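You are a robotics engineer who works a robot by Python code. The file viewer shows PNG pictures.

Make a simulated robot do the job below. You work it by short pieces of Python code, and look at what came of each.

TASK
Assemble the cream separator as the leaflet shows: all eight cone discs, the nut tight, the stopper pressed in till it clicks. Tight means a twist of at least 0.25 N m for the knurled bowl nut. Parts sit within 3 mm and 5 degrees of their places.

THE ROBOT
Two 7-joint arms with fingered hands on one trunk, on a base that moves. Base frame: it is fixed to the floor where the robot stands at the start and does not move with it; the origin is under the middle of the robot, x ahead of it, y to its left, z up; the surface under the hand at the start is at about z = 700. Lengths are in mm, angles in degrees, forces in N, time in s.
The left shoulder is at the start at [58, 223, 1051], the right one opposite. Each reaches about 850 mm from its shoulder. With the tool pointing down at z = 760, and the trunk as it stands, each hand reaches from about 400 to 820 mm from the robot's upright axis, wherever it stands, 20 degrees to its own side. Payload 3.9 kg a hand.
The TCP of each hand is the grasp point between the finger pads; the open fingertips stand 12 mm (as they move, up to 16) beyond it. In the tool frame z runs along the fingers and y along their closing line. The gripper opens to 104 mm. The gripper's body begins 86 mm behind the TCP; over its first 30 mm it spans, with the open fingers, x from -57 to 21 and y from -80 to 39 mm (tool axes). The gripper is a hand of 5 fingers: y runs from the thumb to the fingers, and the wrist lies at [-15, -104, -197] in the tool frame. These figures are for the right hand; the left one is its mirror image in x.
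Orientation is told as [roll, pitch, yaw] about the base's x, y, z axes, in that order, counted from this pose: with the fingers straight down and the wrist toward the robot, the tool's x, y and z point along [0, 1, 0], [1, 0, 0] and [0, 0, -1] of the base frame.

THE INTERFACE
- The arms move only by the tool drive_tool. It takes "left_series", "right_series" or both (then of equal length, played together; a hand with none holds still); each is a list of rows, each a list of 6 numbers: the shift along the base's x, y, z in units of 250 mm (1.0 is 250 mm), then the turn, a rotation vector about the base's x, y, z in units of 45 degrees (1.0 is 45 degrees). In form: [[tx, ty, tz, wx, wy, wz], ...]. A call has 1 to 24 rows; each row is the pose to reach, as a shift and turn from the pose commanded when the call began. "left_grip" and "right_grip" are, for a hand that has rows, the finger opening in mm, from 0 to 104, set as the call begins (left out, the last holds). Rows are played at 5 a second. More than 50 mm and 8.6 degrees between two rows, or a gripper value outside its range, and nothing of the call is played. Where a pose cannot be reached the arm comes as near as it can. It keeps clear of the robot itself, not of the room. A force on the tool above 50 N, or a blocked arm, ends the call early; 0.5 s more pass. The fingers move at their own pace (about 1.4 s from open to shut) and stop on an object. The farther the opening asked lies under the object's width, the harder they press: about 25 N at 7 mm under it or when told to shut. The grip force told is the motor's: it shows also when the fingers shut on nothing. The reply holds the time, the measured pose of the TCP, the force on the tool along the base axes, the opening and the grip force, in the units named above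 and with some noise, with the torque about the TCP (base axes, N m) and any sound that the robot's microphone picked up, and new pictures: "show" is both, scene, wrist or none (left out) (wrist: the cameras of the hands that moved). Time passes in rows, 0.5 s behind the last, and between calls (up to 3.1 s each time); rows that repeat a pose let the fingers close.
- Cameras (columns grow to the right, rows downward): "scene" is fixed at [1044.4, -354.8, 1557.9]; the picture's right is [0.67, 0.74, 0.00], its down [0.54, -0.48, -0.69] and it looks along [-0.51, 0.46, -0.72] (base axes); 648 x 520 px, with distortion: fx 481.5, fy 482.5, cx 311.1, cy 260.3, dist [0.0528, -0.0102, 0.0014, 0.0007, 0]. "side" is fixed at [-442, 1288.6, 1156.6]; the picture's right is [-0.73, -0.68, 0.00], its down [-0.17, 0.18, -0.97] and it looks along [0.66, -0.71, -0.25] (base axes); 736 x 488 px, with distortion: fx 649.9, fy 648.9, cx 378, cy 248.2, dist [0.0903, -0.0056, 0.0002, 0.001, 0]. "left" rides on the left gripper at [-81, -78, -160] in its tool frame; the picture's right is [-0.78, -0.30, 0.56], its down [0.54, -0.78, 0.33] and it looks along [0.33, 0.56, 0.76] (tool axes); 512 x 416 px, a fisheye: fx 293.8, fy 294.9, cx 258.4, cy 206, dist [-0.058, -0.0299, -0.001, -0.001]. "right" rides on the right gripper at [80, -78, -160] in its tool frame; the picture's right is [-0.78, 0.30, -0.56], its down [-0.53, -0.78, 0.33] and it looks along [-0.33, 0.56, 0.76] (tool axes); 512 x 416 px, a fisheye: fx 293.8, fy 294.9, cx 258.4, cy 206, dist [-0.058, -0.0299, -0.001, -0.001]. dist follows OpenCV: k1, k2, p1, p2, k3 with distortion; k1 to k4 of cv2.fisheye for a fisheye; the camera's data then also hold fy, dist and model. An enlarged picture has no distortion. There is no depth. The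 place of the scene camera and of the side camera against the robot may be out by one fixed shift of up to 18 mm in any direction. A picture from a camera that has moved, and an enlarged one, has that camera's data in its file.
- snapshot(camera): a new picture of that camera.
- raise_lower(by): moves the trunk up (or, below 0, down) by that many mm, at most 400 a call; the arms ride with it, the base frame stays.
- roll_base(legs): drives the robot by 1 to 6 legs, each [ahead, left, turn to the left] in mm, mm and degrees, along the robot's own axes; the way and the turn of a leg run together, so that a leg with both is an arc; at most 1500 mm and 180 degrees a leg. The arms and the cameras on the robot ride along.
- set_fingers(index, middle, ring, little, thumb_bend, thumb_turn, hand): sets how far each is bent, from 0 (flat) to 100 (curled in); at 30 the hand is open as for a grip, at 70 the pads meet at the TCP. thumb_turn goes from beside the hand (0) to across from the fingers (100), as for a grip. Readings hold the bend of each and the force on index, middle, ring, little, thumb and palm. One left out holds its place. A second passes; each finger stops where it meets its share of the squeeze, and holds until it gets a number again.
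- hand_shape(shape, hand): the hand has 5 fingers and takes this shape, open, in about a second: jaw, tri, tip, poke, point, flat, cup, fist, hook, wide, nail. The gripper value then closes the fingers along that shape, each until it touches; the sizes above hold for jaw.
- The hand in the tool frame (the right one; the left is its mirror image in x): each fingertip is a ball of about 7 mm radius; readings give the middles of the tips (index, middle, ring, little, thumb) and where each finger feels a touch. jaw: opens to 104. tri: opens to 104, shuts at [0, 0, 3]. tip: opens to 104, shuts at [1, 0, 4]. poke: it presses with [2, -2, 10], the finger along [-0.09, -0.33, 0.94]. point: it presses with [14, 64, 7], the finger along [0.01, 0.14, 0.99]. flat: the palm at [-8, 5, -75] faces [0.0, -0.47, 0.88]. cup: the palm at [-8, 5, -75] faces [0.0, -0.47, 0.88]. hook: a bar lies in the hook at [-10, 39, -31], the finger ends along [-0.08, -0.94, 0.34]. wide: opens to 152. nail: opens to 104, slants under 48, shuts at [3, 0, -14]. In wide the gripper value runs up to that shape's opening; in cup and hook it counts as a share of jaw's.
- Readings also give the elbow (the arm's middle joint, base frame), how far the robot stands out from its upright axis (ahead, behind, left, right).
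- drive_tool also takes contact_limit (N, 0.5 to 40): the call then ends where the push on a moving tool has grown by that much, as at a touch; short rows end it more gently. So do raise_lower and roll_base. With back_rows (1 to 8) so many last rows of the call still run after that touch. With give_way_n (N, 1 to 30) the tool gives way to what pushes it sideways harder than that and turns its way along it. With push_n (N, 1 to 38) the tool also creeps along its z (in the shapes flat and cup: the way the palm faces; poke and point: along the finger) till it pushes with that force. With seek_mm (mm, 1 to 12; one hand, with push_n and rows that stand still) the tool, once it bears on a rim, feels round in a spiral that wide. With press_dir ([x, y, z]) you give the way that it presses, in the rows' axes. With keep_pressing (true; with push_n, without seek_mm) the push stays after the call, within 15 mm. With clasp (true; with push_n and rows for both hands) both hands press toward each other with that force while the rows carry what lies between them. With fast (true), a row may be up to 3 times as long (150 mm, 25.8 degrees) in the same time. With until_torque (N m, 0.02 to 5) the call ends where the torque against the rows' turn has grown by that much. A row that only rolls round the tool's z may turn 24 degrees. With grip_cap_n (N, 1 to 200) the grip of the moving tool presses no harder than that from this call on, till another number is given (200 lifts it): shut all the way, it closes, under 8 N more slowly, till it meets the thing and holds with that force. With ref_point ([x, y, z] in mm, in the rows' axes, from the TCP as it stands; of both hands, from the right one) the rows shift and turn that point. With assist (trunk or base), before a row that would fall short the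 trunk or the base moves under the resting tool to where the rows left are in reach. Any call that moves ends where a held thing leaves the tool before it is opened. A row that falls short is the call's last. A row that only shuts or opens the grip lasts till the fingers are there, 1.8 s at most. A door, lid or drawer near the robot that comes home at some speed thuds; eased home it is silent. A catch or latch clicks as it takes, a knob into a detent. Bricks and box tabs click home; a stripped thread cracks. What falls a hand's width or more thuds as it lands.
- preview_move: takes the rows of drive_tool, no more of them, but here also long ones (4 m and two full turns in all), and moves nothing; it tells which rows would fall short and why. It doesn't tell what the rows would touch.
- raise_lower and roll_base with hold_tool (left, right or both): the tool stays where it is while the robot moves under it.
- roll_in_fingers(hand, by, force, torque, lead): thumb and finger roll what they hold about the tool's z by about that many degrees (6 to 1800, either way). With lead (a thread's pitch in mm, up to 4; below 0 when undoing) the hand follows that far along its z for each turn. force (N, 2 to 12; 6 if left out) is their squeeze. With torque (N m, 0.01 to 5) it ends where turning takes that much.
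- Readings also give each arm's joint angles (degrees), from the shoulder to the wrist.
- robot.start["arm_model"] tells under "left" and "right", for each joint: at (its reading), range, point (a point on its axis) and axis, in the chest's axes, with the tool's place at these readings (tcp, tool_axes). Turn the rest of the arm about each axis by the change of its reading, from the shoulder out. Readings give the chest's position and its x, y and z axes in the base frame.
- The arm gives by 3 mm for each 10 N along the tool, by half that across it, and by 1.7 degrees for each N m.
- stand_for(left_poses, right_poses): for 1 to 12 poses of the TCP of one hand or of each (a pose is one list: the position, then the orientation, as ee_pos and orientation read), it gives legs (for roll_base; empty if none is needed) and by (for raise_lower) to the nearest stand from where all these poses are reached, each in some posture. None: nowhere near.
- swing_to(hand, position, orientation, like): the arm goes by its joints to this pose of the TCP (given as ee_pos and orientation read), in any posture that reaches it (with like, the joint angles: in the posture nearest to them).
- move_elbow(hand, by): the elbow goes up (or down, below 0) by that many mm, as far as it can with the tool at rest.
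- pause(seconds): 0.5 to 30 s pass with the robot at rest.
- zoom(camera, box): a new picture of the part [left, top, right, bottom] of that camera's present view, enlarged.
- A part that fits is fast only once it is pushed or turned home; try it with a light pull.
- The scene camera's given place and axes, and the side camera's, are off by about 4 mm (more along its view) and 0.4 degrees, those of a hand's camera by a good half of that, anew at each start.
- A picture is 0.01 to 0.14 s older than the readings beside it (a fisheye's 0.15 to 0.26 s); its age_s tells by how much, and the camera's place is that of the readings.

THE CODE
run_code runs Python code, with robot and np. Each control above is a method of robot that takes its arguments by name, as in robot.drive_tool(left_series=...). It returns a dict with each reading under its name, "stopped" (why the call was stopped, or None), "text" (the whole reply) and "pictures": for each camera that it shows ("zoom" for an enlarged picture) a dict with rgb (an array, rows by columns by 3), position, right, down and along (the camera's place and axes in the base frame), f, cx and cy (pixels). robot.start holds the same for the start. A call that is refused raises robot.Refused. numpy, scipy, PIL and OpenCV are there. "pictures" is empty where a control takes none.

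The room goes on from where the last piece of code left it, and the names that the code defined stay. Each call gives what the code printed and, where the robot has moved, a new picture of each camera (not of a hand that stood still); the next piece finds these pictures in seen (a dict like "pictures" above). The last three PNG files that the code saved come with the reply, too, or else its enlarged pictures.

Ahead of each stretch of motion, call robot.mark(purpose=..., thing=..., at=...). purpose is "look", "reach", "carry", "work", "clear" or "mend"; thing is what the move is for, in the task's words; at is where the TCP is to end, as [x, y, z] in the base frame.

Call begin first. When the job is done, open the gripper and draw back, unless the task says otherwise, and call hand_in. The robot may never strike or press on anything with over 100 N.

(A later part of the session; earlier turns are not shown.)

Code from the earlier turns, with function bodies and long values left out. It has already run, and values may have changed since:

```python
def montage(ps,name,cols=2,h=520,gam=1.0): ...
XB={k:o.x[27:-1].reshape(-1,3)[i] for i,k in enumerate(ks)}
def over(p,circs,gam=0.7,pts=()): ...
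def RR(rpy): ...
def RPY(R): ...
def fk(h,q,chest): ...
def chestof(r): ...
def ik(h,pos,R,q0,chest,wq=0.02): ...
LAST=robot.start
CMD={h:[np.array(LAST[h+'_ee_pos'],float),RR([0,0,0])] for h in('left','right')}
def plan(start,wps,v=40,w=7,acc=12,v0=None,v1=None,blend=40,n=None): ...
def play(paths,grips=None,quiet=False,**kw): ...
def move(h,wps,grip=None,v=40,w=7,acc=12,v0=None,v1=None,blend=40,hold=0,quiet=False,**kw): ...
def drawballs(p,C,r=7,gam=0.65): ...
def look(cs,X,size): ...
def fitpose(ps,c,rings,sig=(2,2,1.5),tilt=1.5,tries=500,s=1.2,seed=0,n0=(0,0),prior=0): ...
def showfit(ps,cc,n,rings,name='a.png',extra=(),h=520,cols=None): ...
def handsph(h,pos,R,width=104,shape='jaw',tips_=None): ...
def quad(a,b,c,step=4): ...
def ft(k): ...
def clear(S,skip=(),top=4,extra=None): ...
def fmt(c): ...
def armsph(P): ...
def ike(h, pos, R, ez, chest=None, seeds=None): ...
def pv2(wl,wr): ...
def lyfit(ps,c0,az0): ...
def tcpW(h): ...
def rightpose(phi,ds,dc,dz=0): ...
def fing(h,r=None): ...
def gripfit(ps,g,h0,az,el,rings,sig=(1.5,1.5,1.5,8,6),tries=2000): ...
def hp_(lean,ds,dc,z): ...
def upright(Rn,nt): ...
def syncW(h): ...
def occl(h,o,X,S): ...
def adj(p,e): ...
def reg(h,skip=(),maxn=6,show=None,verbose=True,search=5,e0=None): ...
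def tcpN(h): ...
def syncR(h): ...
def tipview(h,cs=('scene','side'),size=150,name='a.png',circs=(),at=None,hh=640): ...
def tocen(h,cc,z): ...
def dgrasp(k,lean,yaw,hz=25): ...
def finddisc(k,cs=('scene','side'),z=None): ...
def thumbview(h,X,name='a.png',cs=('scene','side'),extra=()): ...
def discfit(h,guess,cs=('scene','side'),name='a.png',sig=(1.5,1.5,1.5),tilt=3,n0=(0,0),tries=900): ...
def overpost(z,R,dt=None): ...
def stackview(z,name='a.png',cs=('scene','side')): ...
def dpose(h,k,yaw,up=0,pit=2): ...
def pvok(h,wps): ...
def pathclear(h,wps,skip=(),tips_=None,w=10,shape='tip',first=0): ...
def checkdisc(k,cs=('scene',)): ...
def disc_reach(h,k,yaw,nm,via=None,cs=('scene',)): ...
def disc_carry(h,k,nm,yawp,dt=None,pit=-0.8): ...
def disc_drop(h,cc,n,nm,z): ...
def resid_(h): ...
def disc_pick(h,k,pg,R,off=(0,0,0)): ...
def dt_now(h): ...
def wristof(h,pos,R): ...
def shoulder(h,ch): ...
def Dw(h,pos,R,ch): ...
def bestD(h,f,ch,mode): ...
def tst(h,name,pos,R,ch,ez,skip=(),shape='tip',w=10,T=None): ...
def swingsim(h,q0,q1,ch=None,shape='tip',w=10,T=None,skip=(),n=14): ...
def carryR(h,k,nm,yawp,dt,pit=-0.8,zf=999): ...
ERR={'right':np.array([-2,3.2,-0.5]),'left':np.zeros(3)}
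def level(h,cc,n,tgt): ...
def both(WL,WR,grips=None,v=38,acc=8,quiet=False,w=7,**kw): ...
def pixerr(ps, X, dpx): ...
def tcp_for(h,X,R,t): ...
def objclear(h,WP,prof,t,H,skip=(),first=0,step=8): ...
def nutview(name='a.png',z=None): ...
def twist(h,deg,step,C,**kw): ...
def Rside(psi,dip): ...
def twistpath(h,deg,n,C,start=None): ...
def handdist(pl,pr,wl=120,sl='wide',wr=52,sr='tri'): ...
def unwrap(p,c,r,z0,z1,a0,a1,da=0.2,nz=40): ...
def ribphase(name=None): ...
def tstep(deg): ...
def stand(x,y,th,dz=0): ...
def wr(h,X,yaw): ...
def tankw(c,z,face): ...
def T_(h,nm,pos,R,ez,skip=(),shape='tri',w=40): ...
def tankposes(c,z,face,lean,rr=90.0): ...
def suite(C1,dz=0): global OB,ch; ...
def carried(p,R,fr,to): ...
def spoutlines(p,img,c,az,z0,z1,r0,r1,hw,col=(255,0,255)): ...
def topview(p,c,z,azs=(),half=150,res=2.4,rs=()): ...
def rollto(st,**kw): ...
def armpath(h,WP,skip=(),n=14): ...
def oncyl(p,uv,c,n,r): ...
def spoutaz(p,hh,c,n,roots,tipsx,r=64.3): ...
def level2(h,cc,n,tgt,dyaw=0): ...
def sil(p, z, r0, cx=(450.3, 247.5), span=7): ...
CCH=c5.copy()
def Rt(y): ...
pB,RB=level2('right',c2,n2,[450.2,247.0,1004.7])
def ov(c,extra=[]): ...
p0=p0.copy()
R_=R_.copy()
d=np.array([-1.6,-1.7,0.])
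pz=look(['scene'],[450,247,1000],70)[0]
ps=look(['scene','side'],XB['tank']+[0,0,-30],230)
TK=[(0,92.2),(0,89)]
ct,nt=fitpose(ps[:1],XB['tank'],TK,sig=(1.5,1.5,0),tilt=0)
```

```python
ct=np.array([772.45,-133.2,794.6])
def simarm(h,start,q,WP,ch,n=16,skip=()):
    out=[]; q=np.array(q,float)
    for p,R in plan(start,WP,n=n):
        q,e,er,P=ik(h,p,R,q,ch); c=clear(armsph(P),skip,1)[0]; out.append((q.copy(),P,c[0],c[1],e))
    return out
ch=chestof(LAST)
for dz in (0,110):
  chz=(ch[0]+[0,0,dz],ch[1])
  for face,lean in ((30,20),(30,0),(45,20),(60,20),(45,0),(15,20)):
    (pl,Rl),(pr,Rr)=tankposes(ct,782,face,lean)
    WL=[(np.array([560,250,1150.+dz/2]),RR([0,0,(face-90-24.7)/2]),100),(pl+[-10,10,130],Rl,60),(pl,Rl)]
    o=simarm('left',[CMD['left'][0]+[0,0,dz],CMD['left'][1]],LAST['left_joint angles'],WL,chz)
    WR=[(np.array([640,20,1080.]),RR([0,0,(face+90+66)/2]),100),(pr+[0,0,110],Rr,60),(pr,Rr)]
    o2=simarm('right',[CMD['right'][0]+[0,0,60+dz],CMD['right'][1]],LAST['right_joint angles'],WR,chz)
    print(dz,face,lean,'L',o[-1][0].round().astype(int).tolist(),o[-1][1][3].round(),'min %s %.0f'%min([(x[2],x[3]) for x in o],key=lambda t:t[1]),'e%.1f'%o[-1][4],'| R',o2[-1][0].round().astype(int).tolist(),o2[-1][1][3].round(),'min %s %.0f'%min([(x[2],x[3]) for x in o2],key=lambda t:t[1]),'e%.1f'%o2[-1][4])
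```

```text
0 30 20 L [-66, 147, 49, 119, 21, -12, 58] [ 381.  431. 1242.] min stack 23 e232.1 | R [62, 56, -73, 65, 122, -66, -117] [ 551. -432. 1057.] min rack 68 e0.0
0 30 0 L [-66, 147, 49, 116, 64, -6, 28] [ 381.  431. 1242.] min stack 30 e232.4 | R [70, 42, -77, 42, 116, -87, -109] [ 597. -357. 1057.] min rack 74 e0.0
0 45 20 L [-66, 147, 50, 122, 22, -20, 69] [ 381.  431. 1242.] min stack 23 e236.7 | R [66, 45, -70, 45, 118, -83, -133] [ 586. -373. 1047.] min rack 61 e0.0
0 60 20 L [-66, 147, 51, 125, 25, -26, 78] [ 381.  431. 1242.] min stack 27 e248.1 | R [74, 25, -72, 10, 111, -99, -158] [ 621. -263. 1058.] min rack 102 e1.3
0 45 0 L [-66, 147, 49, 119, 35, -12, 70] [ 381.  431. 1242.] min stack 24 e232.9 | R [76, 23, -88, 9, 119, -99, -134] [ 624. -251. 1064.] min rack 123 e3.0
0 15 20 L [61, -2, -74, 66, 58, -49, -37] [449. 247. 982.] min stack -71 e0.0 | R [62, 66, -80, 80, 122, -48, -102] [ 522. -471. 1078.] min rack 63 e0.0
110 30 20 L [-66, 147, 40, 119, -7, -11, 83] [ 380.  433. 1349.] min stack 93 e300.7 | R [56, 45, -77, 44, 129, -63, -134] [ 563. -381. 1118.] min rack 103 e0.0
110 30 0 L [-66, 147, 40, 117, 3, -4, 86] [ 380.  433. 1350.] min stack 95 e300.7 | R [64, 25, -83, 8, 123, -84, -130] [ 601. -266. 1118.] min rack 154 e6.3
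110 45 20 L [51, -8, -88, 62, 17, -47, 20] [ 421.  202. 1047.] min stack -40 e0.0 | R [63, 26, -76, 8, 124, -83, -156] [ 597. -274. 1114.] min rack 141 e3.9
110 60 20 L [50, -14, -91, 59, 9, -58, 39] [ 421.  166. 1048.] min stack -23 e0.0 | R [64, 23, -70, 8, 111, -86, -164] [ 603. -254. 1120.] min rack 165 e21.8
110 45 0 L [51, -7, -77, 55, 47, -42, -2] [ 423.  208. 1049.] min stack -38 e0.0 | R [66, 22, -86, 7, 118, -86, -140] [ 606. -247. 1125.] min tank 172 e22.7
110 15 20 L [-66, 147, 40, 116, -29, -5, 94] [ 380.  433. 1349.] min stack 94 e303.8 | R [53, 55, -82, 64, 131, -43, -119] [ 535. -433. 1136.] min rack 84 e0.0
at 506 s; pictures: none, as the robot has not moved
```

```python
qL0=np.array(LAST['left_joint angles'])
def jpath(h,q0,q1,ch,n=20,shape='tri',w=104):
    ba=(999,);bh=(999,);zs=[]
    for t in np.linspace(0,1,n):
        P,Rt_=fk(h,q0+(q1-q0)*t,ch); a=clear(armsph(P),(),1)[0]; b=clear(handsph(h,P[-1],Rt_,w,shape),(),1)[0]
        if a[1]<ba[0]: ba=(round(a[1]),a[0],round(t,2))
        if b[1]<bh[0]: bh=(round(b[1]),b[0],round(t,2))
        zs.append(P[-1].round().astype(int).tolist())
    return ba,bh,zs[::4]
for dz in (0,60):
  chz=(ch[0]+[0,0,dz],ch[1])
  for face,lean in ((30,20),(30,10),(20,10),(40,10)):
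    (pl,Rl),(pr,Rr)=tankposes(ct,782,face,lean)
    for ez in (1180+dz,):
        q,e,P=ike('left',pl,Rl,ez,chz,[[100,-11,-134,81,43,-20,52]])
        print(dz,face,lean,'grip e%.1f'%e,q.round().astype(int).tolist(),P[3].round(),fmt(clear(armsph(P),(),2)))
        # climb back up by least joint motion
        o=simarm('left',[pl,Rl],q,[(pl+[-30,40,300],Rl)],chz,n=8); qh=o[-1][0]
        print('    hover',qh.round().astype(int).tolist(),o[-1][1][3].round(),jpath('left',qL0,qh,chz))
```

```text
0 30 20 grip e0.0 [101, -16, -138, 76, 48, -17, 55] [ 502.  189. 1180.] spouts:87 stack:96
    hover [127, 7, -109, 93, 100, -40, 5] [ 431.  294. 1331.] ((171, 'stack', np.float64(0.74)), (111, 'stack', np.float64(0.42)), [[397, 469, 1132], [507, 413, 1102], [608, 301, 1104], [667, 162, 1114], [688, 41, 1103]])
0 30 10 grip e0.0 [101, -16, -140, 69, 109, -8, 1] [ 502.  189. 1180.] stack:96 spouts:98
    hover [123, 7, -106, 86, 114, -44, -6] [ 440.  300. 1313.] ((165, 'stack', np.float64(0.74)), (110, 'stack', np.float64(0.42)), [[397, 469, 1132], [504, 413, 1104], [602, 305, 1105], [662, 169, 1113], [686, 47, 1102]])
0 20 10 grip e0.0 [98, -15, -140, 61, 161, -15, -61] [ 502.  194. 1165.] stack:81 spouts:104
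    hover [129, 4, -118, 79, 144, -40, -37] [ 433.  278. 1337.] ((169, 'stack', np.float64(0.68)), (109, 'stack', np.float64(0.42)), [[397, 469, 1132], [507, 401, 1109], [603, 282, 1115], [660, 144, 1120], [687, 33, 1101]])
0 40 10 grip e0.0 [101, -16, -137, 75, 64, -17, 53] [ 502.  188. 1180.] spouts:92 stack:96
    hover [124, 7, -104, 91, 101, -47, 16] [ 440.  296. 1316.] ((165, 'stack', np.float64(0.74)), (106, 'stack', np.float64(0.42)), [[397, 469, 1132], [503, 413, 1103], [600, 304, 1104], [659, 166, 1113], [678, 40, 1104]])
60 30 20 grip e0.0 [92, -19, -144, 68, 35, -14, 67] [ 501.  172. 1193.] spouts:92 stack:111
    hover [123, 5, -114, 96, 90, -34, 14] [ 445.  290. 1372.] ((211, 'stack', np.float64(0.68)), (134, 'stack', np.float64(0.42)), [[397, 469, 1192], [511, 413, 1149], [615, 297, 1136], [673, 155, 1132], [691, 36, 1110]])
60 30 10 grip e0.0 [91, -18, -144, 61, 112, -6, -5] [ 501.  178. 1188.] spouts:102 stack:105
    hover [118, 7, -109, 89, 105, -39, 0] [ 454.  305. 1344.] ((205, 'stack', np.float64(0.74)), (134, 'stack', np.float64(0.47)), [[397, 469, 1192], [506, 414, 1151], [606, 304, 1137], [667, 167, 1131], [690, 45, 1109]])
60 20 10 grip e0.0 [88, -16, -141, 52, 161, -15, -67] [ 500.  185. 1169.] stack:85 spouts:104
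    hover [123, 4, -120, 83, 137, -33, -34] [ 449.  283. 1369.] ((209, 'stack', np.float64(0.68)), (136, 'stack', np.float64(0.42)), [[397, 469, 1192], [510, 400, 1158], [608, 279, 1150], [664, 139, 1141], [689, 30, 1110]])
60 40 10 grip e0.0 [93, -20, -144, 67, 53, -13, 64] [ 501.  167. 1197.] spouts:100 stack:116
    hover [119, 6, -108, 94, 92, -42, 23] [ 453.  297. 1351.] ((206, 'stack', np.float64(0.68)), (130, 'stack', np.float64(0.47)), [[397, 469, 1192], [505, 414, 1149], [605, 302, 1135], [664, 161, 1131], [681, 37, 1110]])
at 506 s; pictures: none, as the robot has not moved
```

```python
face,lean=30,20
(pl,Rl),(pr,Rr)=tankposes(ct,782,face,lean)
qg,e,P=ike('left',pl,Rl,1180,ch,[[100,-11,-134,81,43,-20,52]])
WR=[(np.array([640,20,1080.]),RR([0,0,(face+90+66)/2]),100),(pr+[0,0,110],Rr,60),(pr,Rr)]
o2=simarm('right',[CMD['right'][0]+[0,0,60],CMD['right'][1]],LAST['right_joint angles'],WR,ch); qgr=o2[-1][0]
for x in o2: print('  R',x[0].round().astype(int).tolist(),x[1][3].round(),x[2],round(x[3]))
def tankpath(f1):
    return [(np.array([ct[0]-10,ct[1]+10,782+150]),RR([0,0,30]),60),(np.array([620,60,1125.]),RR([0,0,(30+f1)/2]),100),(np.array([475,215,1122.]),RR([0,0,f1+1]),20),(np.array([450.1,247,1115.]),RR([0,0,f1]),5),(np.array([450.1,247,1089.]),RR([0,0,f1]))]
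for f1 in (30,20,10,0):
    print('face',f1)
    ql,qr=qg.copy(),qgr.copy()
    for i,(c,Rm) in enumerate(plan([np.array([ct[0],ct[1],782.]),RR([0,0,30])],tankpath(f1),n=18)):
        f=RPY(Rm)[2]; (a,Ra),(b,Rb)=tankposes(c,c[2],f,20)
        ql,el,_,PL=ik('left',a,Ra,ql,ch); qr,er,_,PR=ik('right',b,Rb,qr,ch)
        if i%3==2: print('  ',c.round(),'L',ql.round().astype(int).tolist(),PL[3].round(),'%.0f'%el,fmt(clear(armsph(PL),('tank',),1)),'| R',qr.round().astype(int).tolist(),PR[3].round(),'%.0f'%er,fmt(clear(armsph(PR),('tank',),1)))
```

```text
R [113, 2, -85, 110, 76, -69, 66] [ 600. -132. 1264.] stack 216
  R [111, 9, -85, 113, 78, -67, 58] [ 614. -170. 1256.] stack 228
  R [109, 19, -84, 116, 83, -65, 45] [ 624. -224. 1241.] stack 253
  R [106, 28, -82, 116, 89, -64, 30] [ 626. -275. 1224.] rack 254
  R [103, 36, -79, 115, 96, -65, 14] [ 621. -319. 1206.] rack 225
  R [100, 43, -77, 112, 102, -67, -1] [ 611. -355. 1189.] rack 203
  R [96, 49, -76, 110, 106, -68, -16] [ 598. -386. 1172.] rack 185
  R [92, 54, -75, 107, 108, -69, -31] [ 584. -412. 1156.] rack 169
  R [88, 58, -74, 104, 110, -68, -45] [ 569. -432. 1141.] rack 154
  R [83, 61, -74, 99, 113, -68, -60] [ 557. -447. 1130.] rack 143
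  R [79, 63, -73, 92, 115, -69, -75] [ 548. -455. 1120.] rack 133
  R [76, 63, -73, 84, 118, -71, -91] [ 545. -457. 1110.] rack 123
  R [71, 62, -72, 75, 120, -71, -104] [ 546. -452. 1096.] rack 109
  R [67, 60, -73, 70, 121, -69, -112] [ 549. -444. 1077.] rack 90
  R [63, 57, -73, 66, 122, -67, -116] [ 550. -436. 1063.] rack 76
  R [62, 56, -73, 65, 122, -66, -117] [ 551. -432. 1057.] rack 68
face 30
   [ 767. -128.  865.] L [106, -7, -125, 85, 64, -26, 33] [ 494.  236. 1217.] 0 stack:123 | R [70, 62, -72, 74, 120, -70, -107] [ 546. -451. 1090.] 0 rack:103
   [726. -76. 981.] L [123, 6, -120, 102, 79, -29, 25] [ 444.  298. 1308.] 0 stack:179 | R [81, 64, -70, 91, 118, -74, -86] [ 544. -460. 1126.] 0 rack:139
   [ 661.    7. 1069.] L [135, 27, -116, 117, 95, -35, 9] [ 353.  389. 1346.] 0 stack:213 | R [91, 58, -68, 104, 115, -74, -62] [ 568. -433. 1155.] 0 rack:168
   [ 579.  103. 1121.] L [143, 53, -112, 129, 110, -49, -8] [ 236.  473. 1312.] 0 stack:220 | R [101, 45, -69, 112, 111, -71, -39] [ 604. -369. 1193.] 0 rack:207
   [ 485.  204. 1122.] L [150, 83, -110, 136, 118, -69, -26] [ 114.  512. 1200.] 0 stack:220 | R [107, 27, -74, 115, 101, -64, -16] [ 625. -269. 1230.] 0 rack:262
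   [ 450.  247. 1089.] L [149, 97, -110, 137, 118, -77, -37] [  69.  502. 1129.] 0 stack:220 | R [107, 18, -79, 116, 91, -60, -5] [ 627. -220. 1231.] 0 stack:265
face 20
   [ 767. -128.  865.] L [106, -7, -125, 85, 64, -26, 33] [ 494.  236. 1217.] 0 stack:123 | R [70, 62, -72, 74, 120, -70, -107] [ 546. -451. 1090.] 0 rack:103
   [726. -76. 981.] L [123, 7, -120, 101, 81, -28, 22] [ 444.  300. 1306.] 0 stack:178 | R [81, 65, -70, 92, 118, -73, -85] [ 541. -463. 1126.] 0 rack:140
   [ 661.    7. 1069.] L [132, 29, -114, 116, 99, -36, 1] [ 356.  397. 1334.] 0 stack:210 | R [92, 60, -68, 107, 114, -72, -58] [ 563. -440. 1156.] 0 rack:169
   [ 579.  103. 1121.] L [138, 54, -109, 125, 114, -50, -20] [ 244.  479. 1296.] 0 stack:220 | R [102, 46, -69, 116, 107, -70, -29] [ 600. -377. 1197.] 0 rack:211
   [ 485.  204. 1122.] L [142, 81, -106, 130, 124, -69, -40] [ 125.  513. 1202.] 0 stack:220 | R [109, 26, -74, 121, 94, -66, 1] [ 622. -268. 1244.] 0 rack:275
   [ 450.  247. 1089.] L [141, 94, -107, 131, 123, -76, -51] [  78.  506. 1147.] 0 stack:220 | R [109, 16, -79, 121, 84, -63, 13] [ 622. -212. 1246.] 0 stack:265
face 10
   [ 767. -128.  865.] L [106, -7, -125, 85, 64, -26, 33] [ 494.  236. 1217.] 0 stack:123 | R [70, 62, -72, 74, 120, -70, -107] [ 546. -451. 1090.] 0 rack:103
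   [726. -76. 981.] L [122, 7, -120, 101, 82, -28, 18] [ 444.  303. 1304.] 0 stack:177 | R [80, 66, -70, 93, 117, -72, -83] [ 538. -466. 1127.] 0 rack:140
   [ 661.    7. 1069.] L [129, 30, -112, 114, 102, -37, -8] [ 360.  405. 1321.] 0 stack:207 | R [92, 61, -68, 110, 111, -71, -53] [ 558. -446. 1156.] 0 rack:170
   [ 579.  103. 1121.] L [133, 54, -105, 121, 119, -52, -32] [ 254.  483. 1282.] 0 stack:219 | R [103, 47, -70, 121, 102, -69, -18] [ 597. -381. 1202.] 0 rack:215
   [ 485.  204. 1122.] L [135, 78, -102, 124, 129, -71, -54] [ 142.  515. 1206.] 0 stack:220 | R [112, 24, -74, 125, 88, -70, 17] [ 618. -258. 1259.] 0 rack:291
   [ 450.  247. 1089.] L [133, 89, -103, 125, 129, -77, -64] [  96.  511. 1164.] 0 stack:220 | R [112, 13, -79, 124, 78, -69, 30] [ 615. -194. 1263.] 0 stack:265
face 0
   [ 767. -128.  865.] L [106, -7, -125, 85, 64, -26, 33] [ 494.  236. 1217.] 0 stack:123 | R [70, 62, -72, 74, 120, -70, -107] [ 546. -451. 1090.] 0 rack:103
   [726. -76. 981.] L [122, 8, -119, 100, 84, -28, 15] [ 445.  306. 1300.] 0 stack:176 | R [80, 66, -70, 94, 117, -71, -82] [ 536. -469. 1127.] 0 rack:141
   [ 661.    7. 1069.] L [126, 31, -109, 112, 106, -39, -16] [ 364.  411. 1308.] 0 stack:203 | R [92, 62, -68, 113, 109, -69, -47] [ 553. -452. 1157.] 0 rack:170
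   [ 579.  103. 1121.] L [128, 53, -101, 117, 123, -56, -42] [ 267.  485. 1270.] 0 stack:216 | R [105, 47, -70, 124, 98, -70, -8] [ 596. -381. 1208.] 0 rack:221
   [ 485.  204. 1122.] L [128, 75, -97, 118, 134, -74, -66] [ 166.  515. 1211.] 0 stack:220 | R [115, 20, -74, 127, 84, -75, 33] [ 612. -238. 1277.] 0 rack:302
   [ 450.  247. 1089.] L [125, 84, -99, 119, 134, -79, -76] [ 121.  515. 1178.] 0 stack:220 | R [116, 8, -79, 125, 76, -76, 46] [ 603. -169. 1283.] 0 stack:265
at 506 s; pictures: none, as the robot has not moved
```

```python
print(LAST['time'], CMD['right'][0], LAST['right_grip_width'])
p0,R_=CMD['right']; p0=p0.copy(); R_=R_.copy()
pU=p0+[0,0,48]
robot.mark(purpose='clear',thing='red float',at=pU.tolist())
pa=[(p0,R_),(p0+[0,0,0.5],R_)]+plan([p0+[0,0,0.5],R_],[(pU,R_,10),(pU+[22,-26,10],RR([0,0,71]))],v=20,acc=7)
r=play({'right':pa},{'right':28})
pz=look(['scene'],[450,247,1000],80)[0]
ph=look(['right'],[450,247,1000],120)[0]
montage([ov([450.1,246.9,1004.3]),(255*(ph['rgb']/255.)**0.55).astype(np.uint8)],'a.png',cols=2,h=800)
```

```text
506.1 [ 452.4  243.2 1006. ] 14.1
t=508.9 stopped=None
 right pos [473.9, 216.0, 1065.4] rpy [0.2, -0.1, 70.6] (cmd [ 474.4  217.2 1064. ] [ 0.  0. 71.]) F [0.8, -0.7, 0.6] T [-0.01, -0.02, -0.02] w 28.0 gf 0.1
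   ff [0.0, 0.1, 0.0, 0.0, 0.0, 0.0] q [111.4, 5.5, -84.8, 111.4, 78.1, -68.5, 59.9] elbow [609.2, -150.6, 1258.7]
 chest [203.8, -29.9, 1154.8] ["right joints allow a turn about the tool's z of: [80.0, -140.0]"]
at 509 s; pictures: scene, right, side, a.png
```

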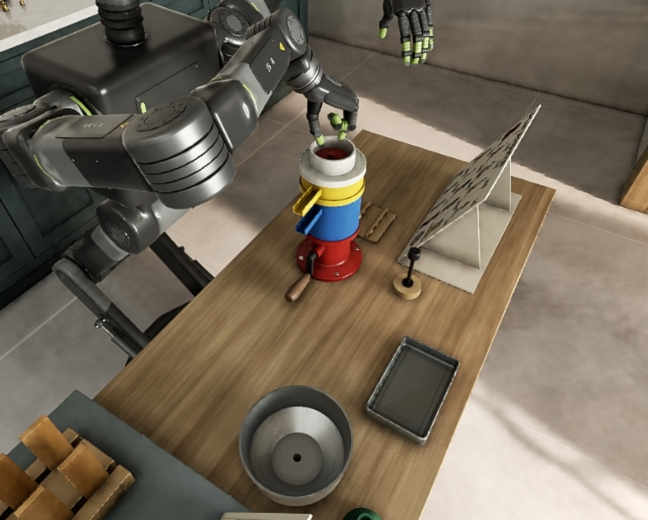

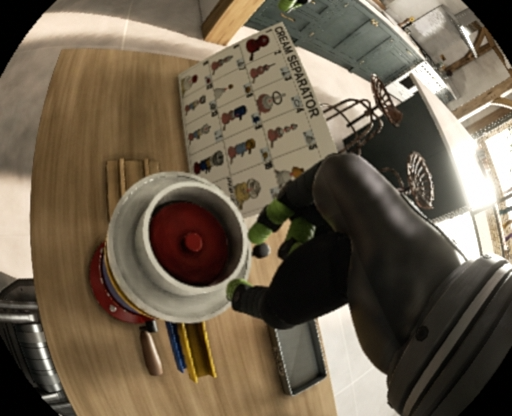

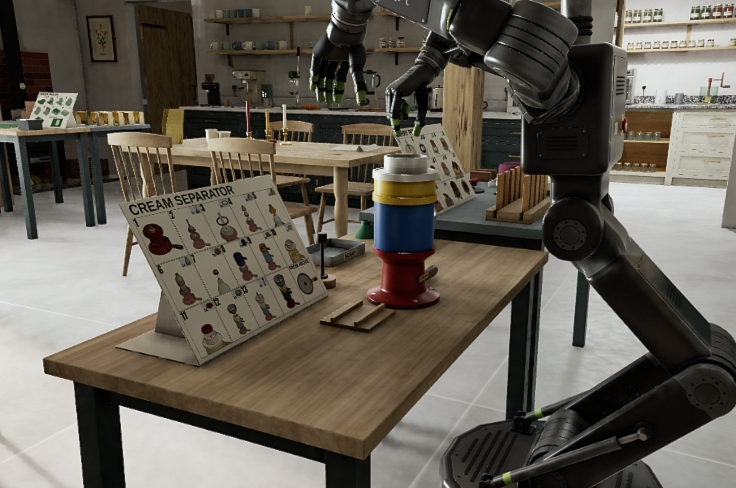

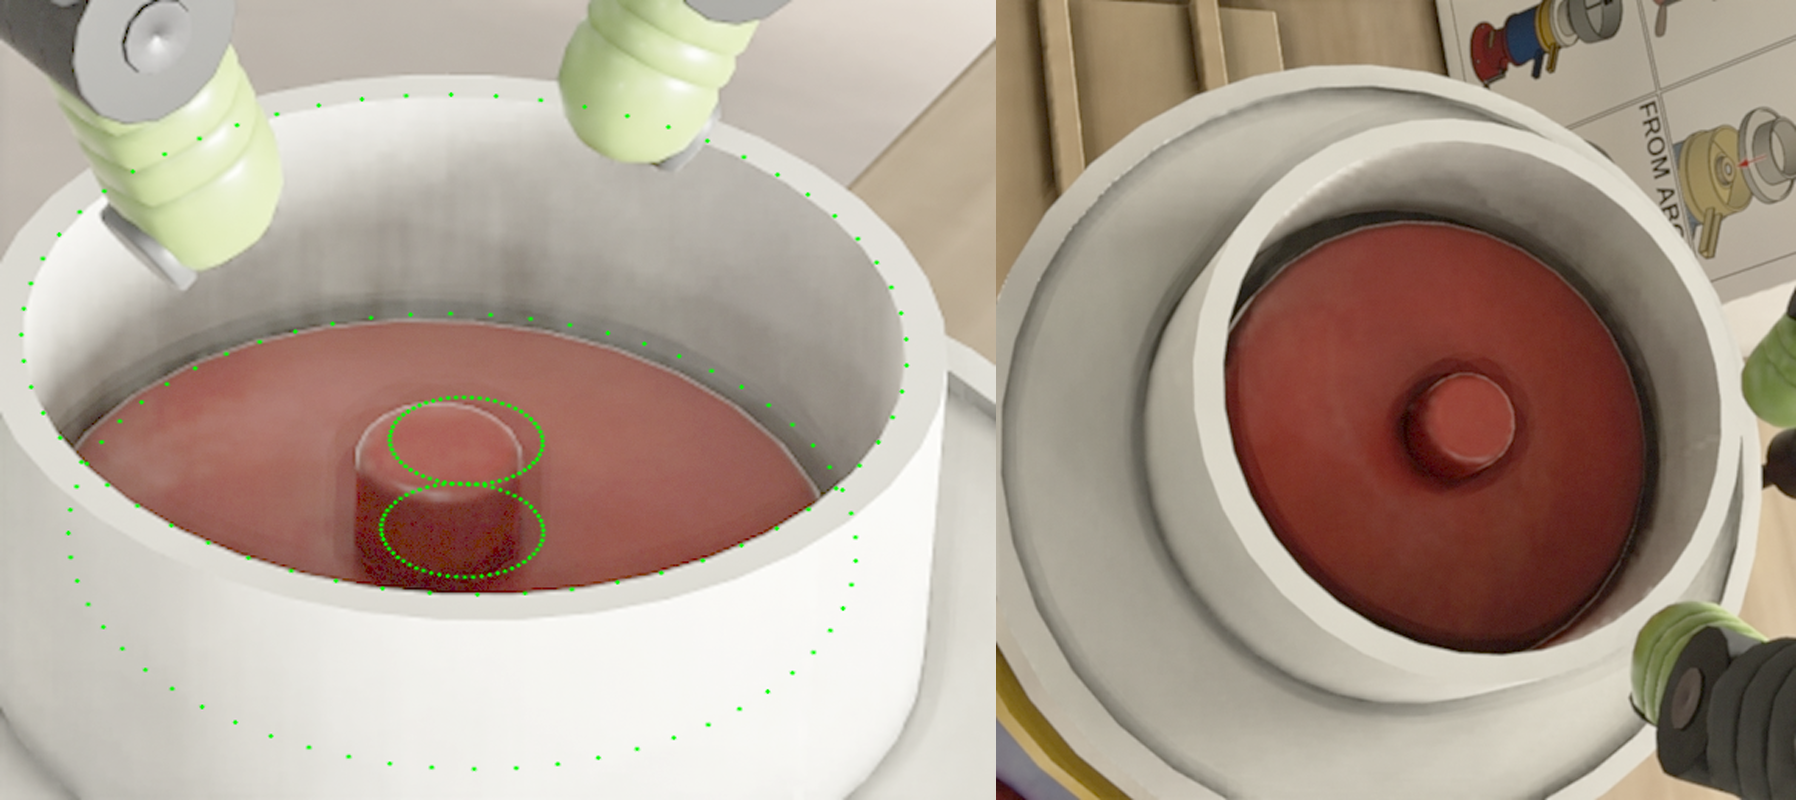

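```python
def shiftcam(p,d):
    q=dict(p); q['position']=np.array(p['position'])+d; return q
ph=look(['right'],[450,247,1000],150)[0]; pz=look(['scene'],[450,247,1000],110)[0]
ccup,ncup=fitpose([ph],CCH,[(0,45.7),(0,41.9),(-31,70)],sig=(4,4,3),tilt=0)
ph2=shiftcam(ph,CCH-ccup)
def bright(p,g=0.55):
    q=dict(p); q['rgb']=(255*(p['rgb']/255.)**g).astype(np.uint8); return q
FLK=[(-11.3,38.0),(-0.6,7.4)]
cfl,_=fitpose([bright(pz),bright(ph2)],[449.35,244,1004.3],FLK,sig=(1,1,1),tilt=0)
cfa,_=fitpose([bright(ph2)],[449.35,244,cfl[2]],FLK,sig=(1,1,0),tilt=0)
cfb,_=fitpose([bright(pz)],[449.35,244,cfl[2]],FLK,sig=(1,1,0),tilt=0)
showfit([bright(pz),bright(ph2)],cfl,np.array([0,0,1.]),FLK,extra=[(CCH,41.9,np.array([0,0,1.])),(CCH,45.7,np.array([0,0,1.]))],cols=2,h=800)
```

```text
fit [452.01, 240.43, 1015.1] tilt [0.0, 0.0] score 4.64
fit [450.68, 243.43, 1004.81] tilt [0.0, 0.0] score 2.64
fit [450.67, 243.46, 1004.81] tilt [0.0, 0.0] score 3.30
fit [450.67, 243.43, 1004.81] tilt [0.0, 0.0] score 1.98
at 509 s; pictures: a.png
```

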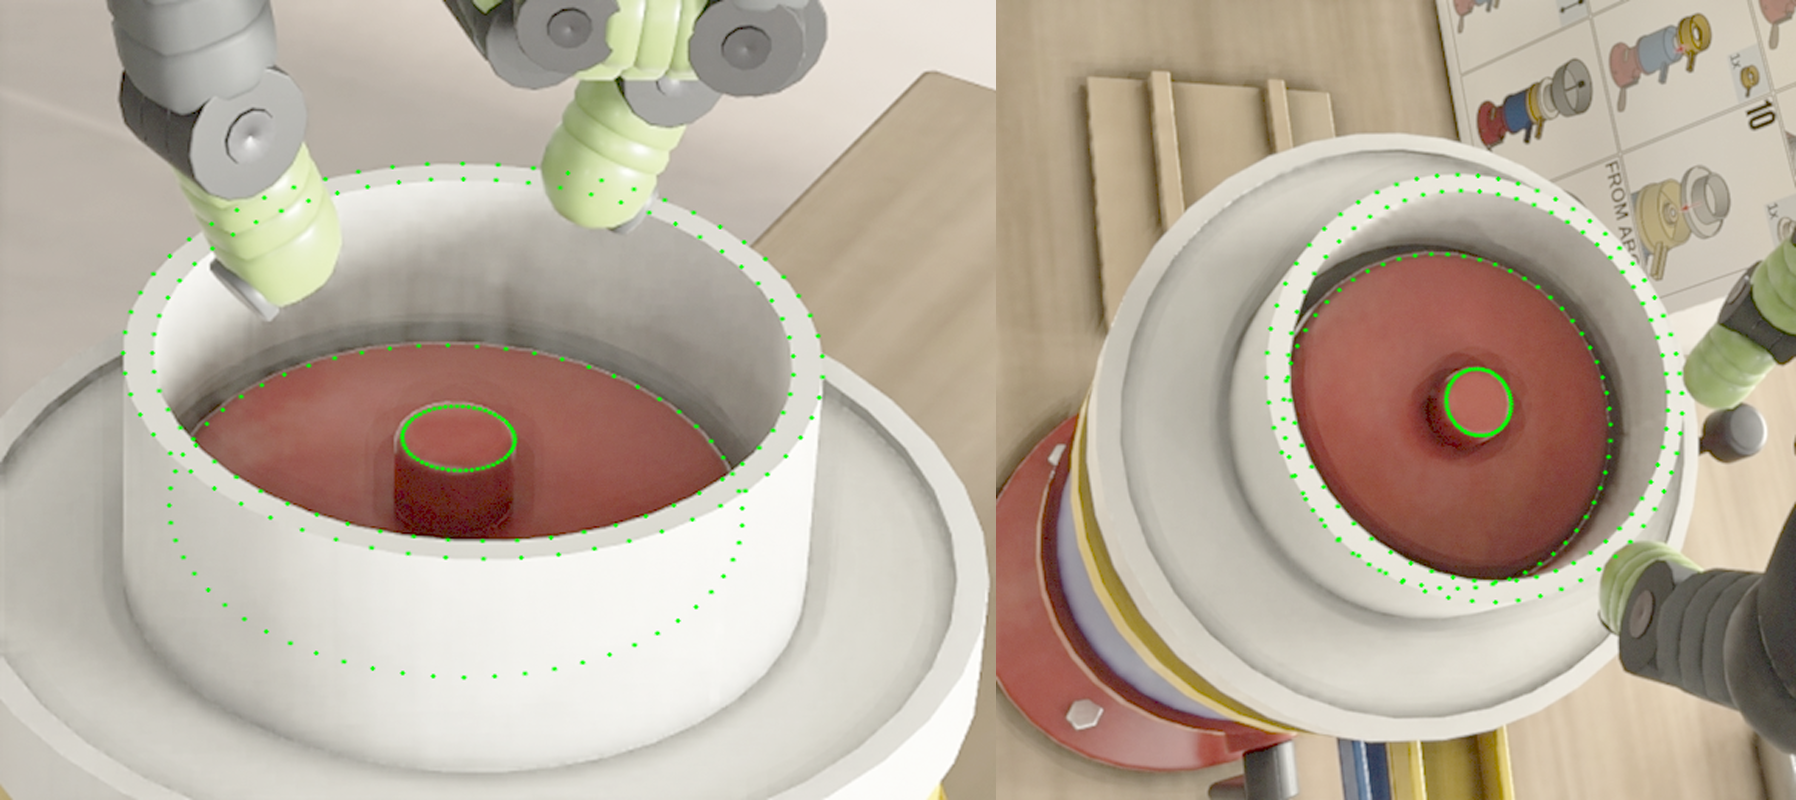

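```python
T=np.array(LAST['right_fingertips'])@CMD['right'][1].T+CMD['right'][0]+ERR['right']; print(T[[0,4]],LAST['right_fingertips'])
ps=look(['scene','side'],T[[0,4]].mean(0),70)
montage([drawballs(p,T[[0,4]]) for p in ps],'a.png',cols=2,h=650)
```

```text
[[ 477.7  241.2 1060.2]
 [ 463.5  199.9 1061.1]] [[0.8, 21.2, 3.5], [-7.9, -4.3, -47.4], [-24.7, -7.4, -54.8], [-36.3, -9.2, -61.6], [0.8, -22.5, 2.6]]
at 509 s; pictures: a.png
```

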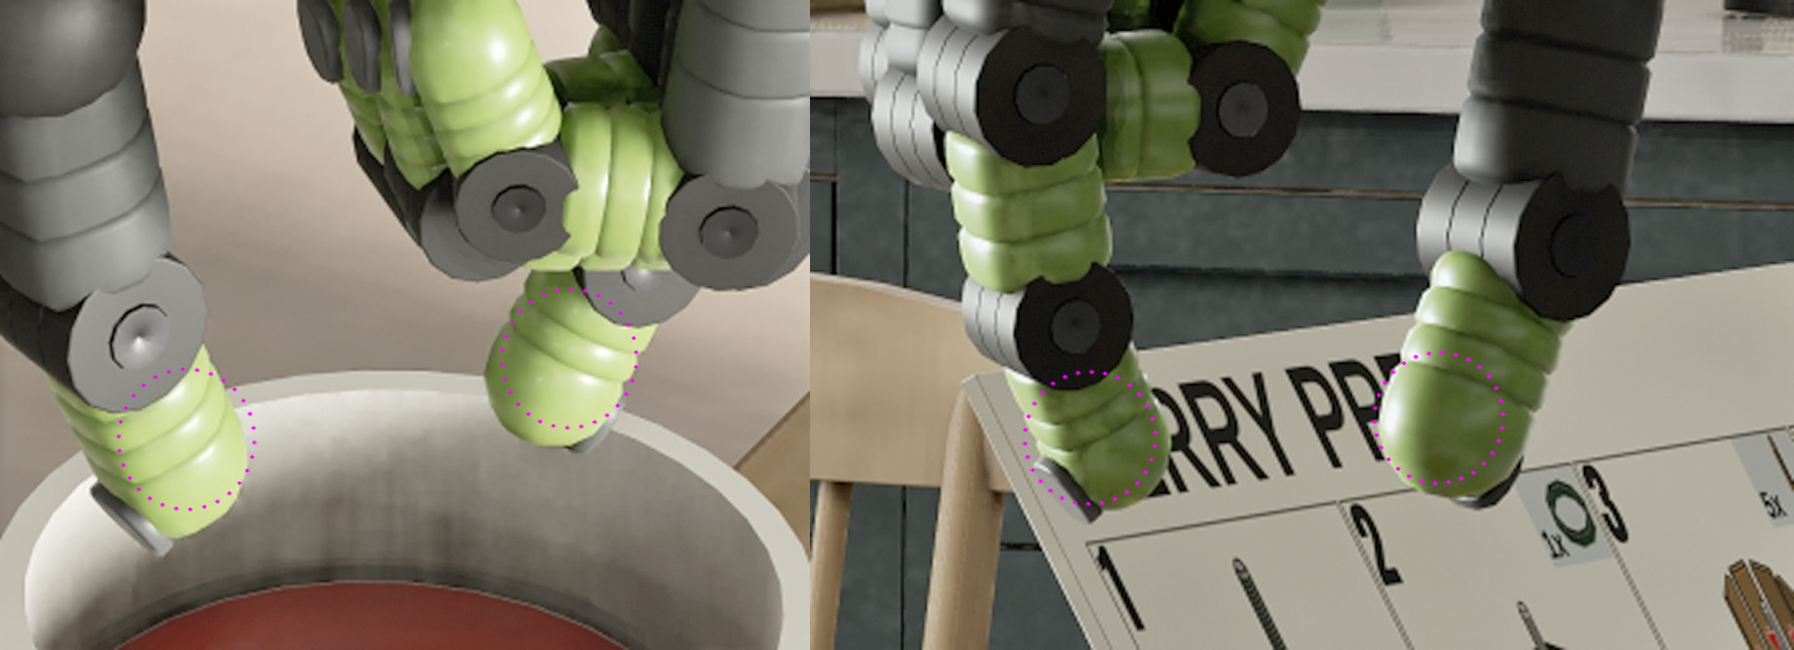

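```python
ERRold=ERR['right'].copy(); ERR['right']=np.array([-1.3,0.4,-1.0])
cfl=np.array([450.5,243.4,1004.8]); Rn=Rt(92)
u=Rn[:,1].copy(); u[2]=0; u/=np.linalg.norm(u)
thumb=cfl-u*(7.8+7.5+3.0)+[0,0,-0.8]
pN=tcp_for('right',thumb,Rn,[0.6,-22.3,2.6]); print(pN)
WP=[(pN+[2,-2,36],Rn,14),(pN,Rn)]
print(pvok('right',WP),pathclear('right',WP,w=28,shape='tip'))
robot.mark(purpose='mend',thing='red float',at=(pN+u*6.5).tolist())
r=move('right',WP,v=14,acc=4,hold=1)
fing('right')
T=np.array(LAST['right_fingertips'])@CMD['right'][1].T+CMD['right'][0]+ERR['right']; print(T[[0,4]])
pz=look(['scene'],[450,245,1004],75)[0]; ph=look(['right'],[450,243,1004],100)[0]
q=bright(pz); q['rgb']=drawballs(pz,T[[0,4]],7.3,0.55)
montage([over(q,[(cfl+[0,0,dz],r_,np.array([0,0,1.])) for dz,r_ in FLK]),bright(ph)['rgb']],'a.png',cols=2,h=800)
```

```text
[ 452.3  246.9 1008.6]
True (3.5, 'stack', 5)
t=510.9 stopped=None
 right pos [452.4, 244.3, 1009.2] rpy [0.2, -2.7, 91.6] (cmd [ 452.3  246.9 1008.6] [ 0.  -2.5 92. ]) F [-0.6, 0.1, -0.1] T [-0.02, 0.03, -0.05] w 28.0 gf 0.1
   ff [0.0, 0.0, 0.1, 0.0, 0.0, 0.0] q [101.9, 3.5, -88.3, 108.7, 75.6, -56.0, 38.6] elbow [621.7, -136.0, 1202.8]
 chest [202.9, -29.7, 1152.5] ["right joints allow a turn about the tool's z of: [90.0, -110.0]"]
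 tips [[0.8, 21.2, 3.5], [-7.9, -4.3, -47.4], [-24.7, -7.4, -54.8], [-36.3, -9.2, -61.6], [0.8, -22.5, 2.6]] 
 touch None ff [0.0, 0.0, 0.1, 0.0, 0.0, 0.0] bend [58.0, 93.0, 95.0, 96.0, 59.0, 100.0]
[[ 449.4  268.6 1005. ]
 [ 450.9  224.9 1004. ]]
at 511 s; pictures: scene, right, side, a.png
```

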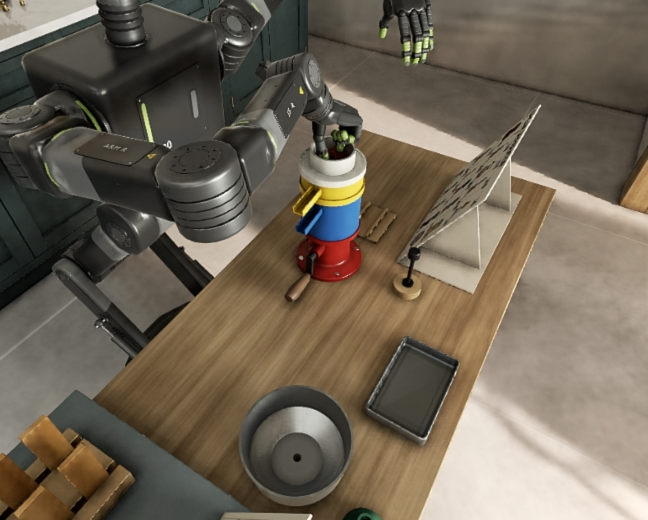

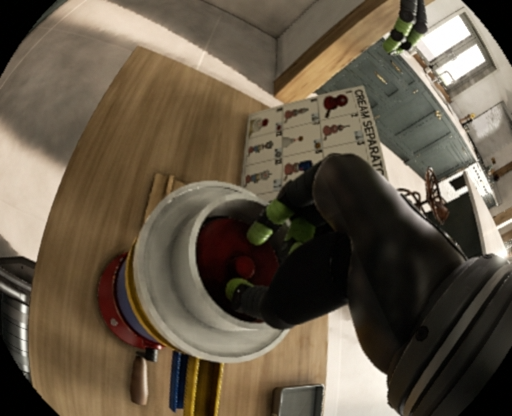

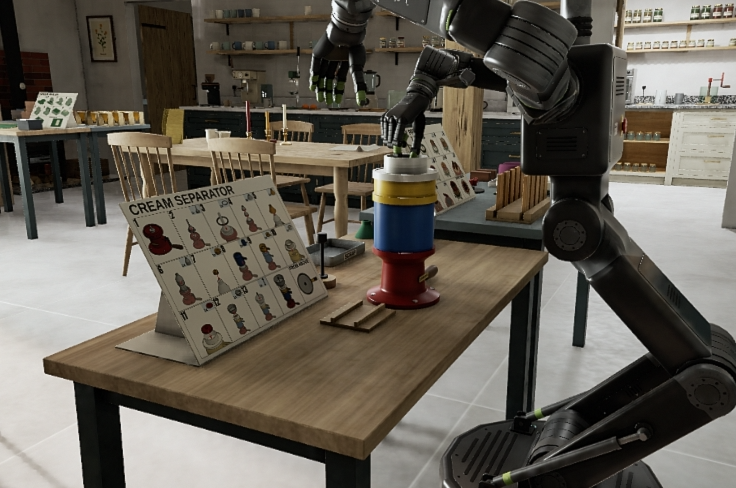

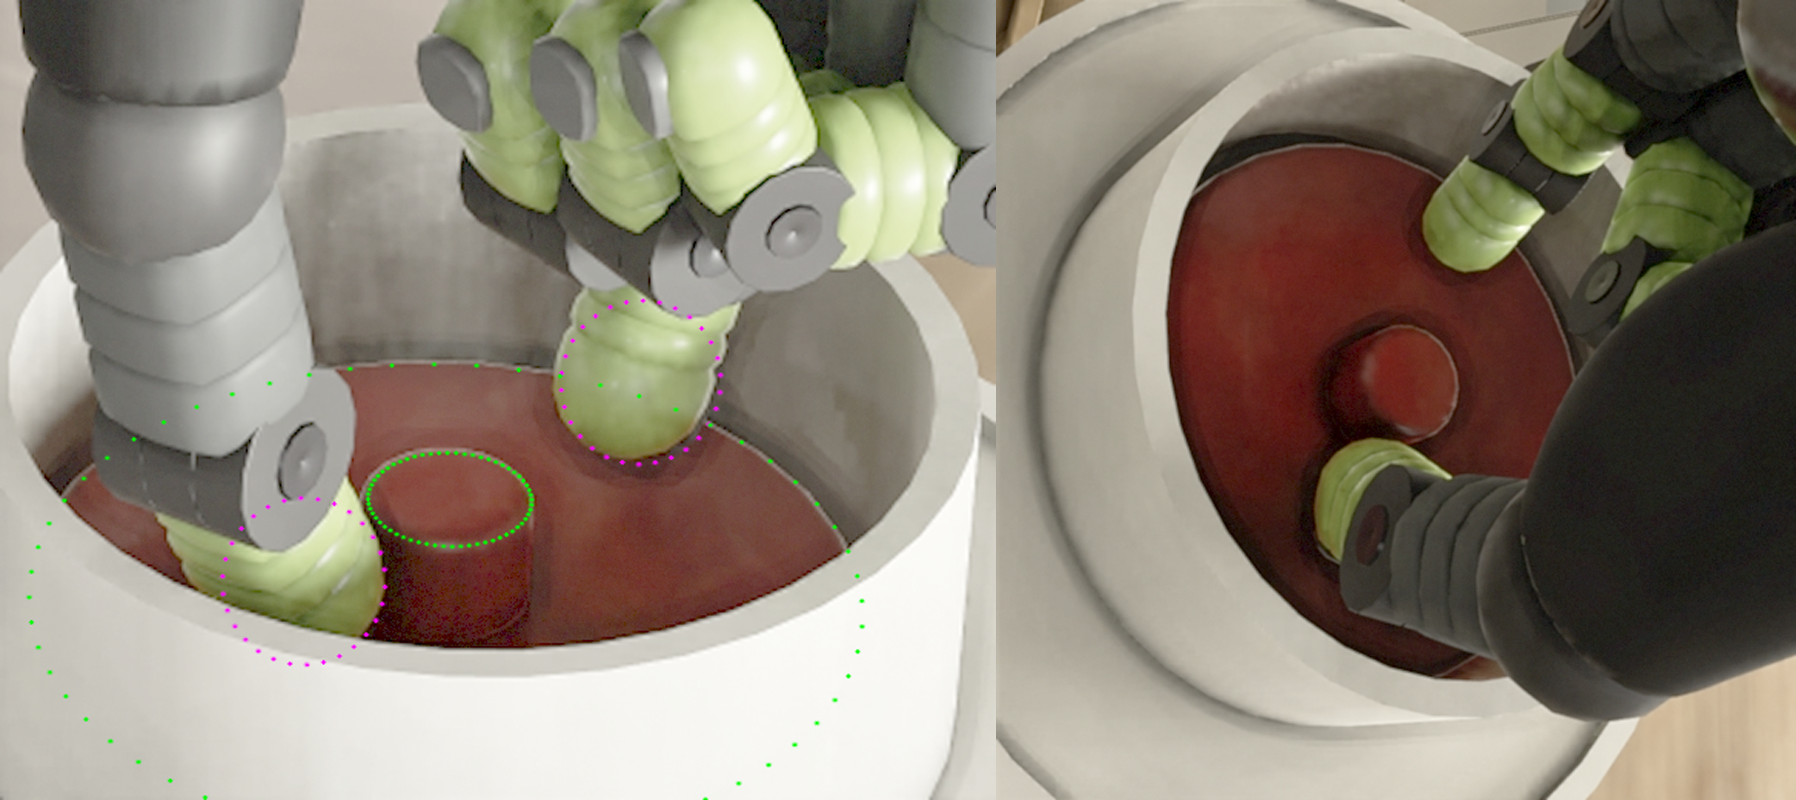

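```python
p0=CMD['right'][0].copy(); w_=np.array([-0.12,0.99,0])
r=play({'right':[(p0,Rn),(p0+w_*1.2,Rn),(p0+w_*2.3,Rn),(p0+w_*3.1,Rn)]},{'right':22})
fing('right')
def floatfit(g):
    global pz,ph2
    ph=look(['right'],[450,247,1000],150)[0]; pz=look(['scene'],[450,247,1000],110)[0]
    ccup,_=fitpose([ph],CCH,[(0,45.7),(0,41.9),(-31,70)],sig=(4,4,3),tilt=0)
    ph2=shiftcam(ph,CCH-ccup)
    c,_=fitpose([bright(pz),bright(ph2)],g,FLK,sig=(1.2,1.2,0),tilt=0)
    showfit([bright(pz),bright(ph2)],c,np.array([0,0,1.]),FLK,extra=[(CCH,41.9,np.array([0,0,1.]))],cols=2,h=800)
    return c
c=floatfit([450.2,246.3,1004.8])
```

```text
t=512.2 stopped=None
 right pos [451.9, 249.4, 1008.6] rpy [0.2, -2.7, 91.5] (cmd [ 451.9  250.  1008.6] [ 0.  -2.5 92. ]) F [0.0, -0.4, -0.3] T [-0.03, 0.02, 0.02] w 23.9 gf 0.1
   ff [0.0, 0.1, 0.1, 0.0, 0.1, 0.0] q [102.0, 2.9, -88.2, 107.8, 75.8, -56.0, 38.4] elbow [618.0, -132.3, 1199.9]
 chest [202.9, -29.7, 1152.5] ["right joints allow a turn about the tool's z of: [90.0, -110.0]"]
 tips [[-0.1, 17.3, 3.4], [-8.6, -3.4, -47.0], [-23.4, -6.8, -55.5], [-36.4, -7.9, -61.8], [0.5, -19.7, 3.0]] 
 touch None ff [0.0, 0.1, 0.1, 0.0, 0.1, 0.0] bend [61.0, 93.0, 95.0, 96.0, 61.0, 100.0]
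fit [450.78, 244.16, 1014.93] tilt [0.0, 0.0] score 2.97
fit [450.35, 247.84, 1004.8] tilt [0.0, 0.0] score 1.83
at 512 s; pictures: scene, right, side, a.png
```

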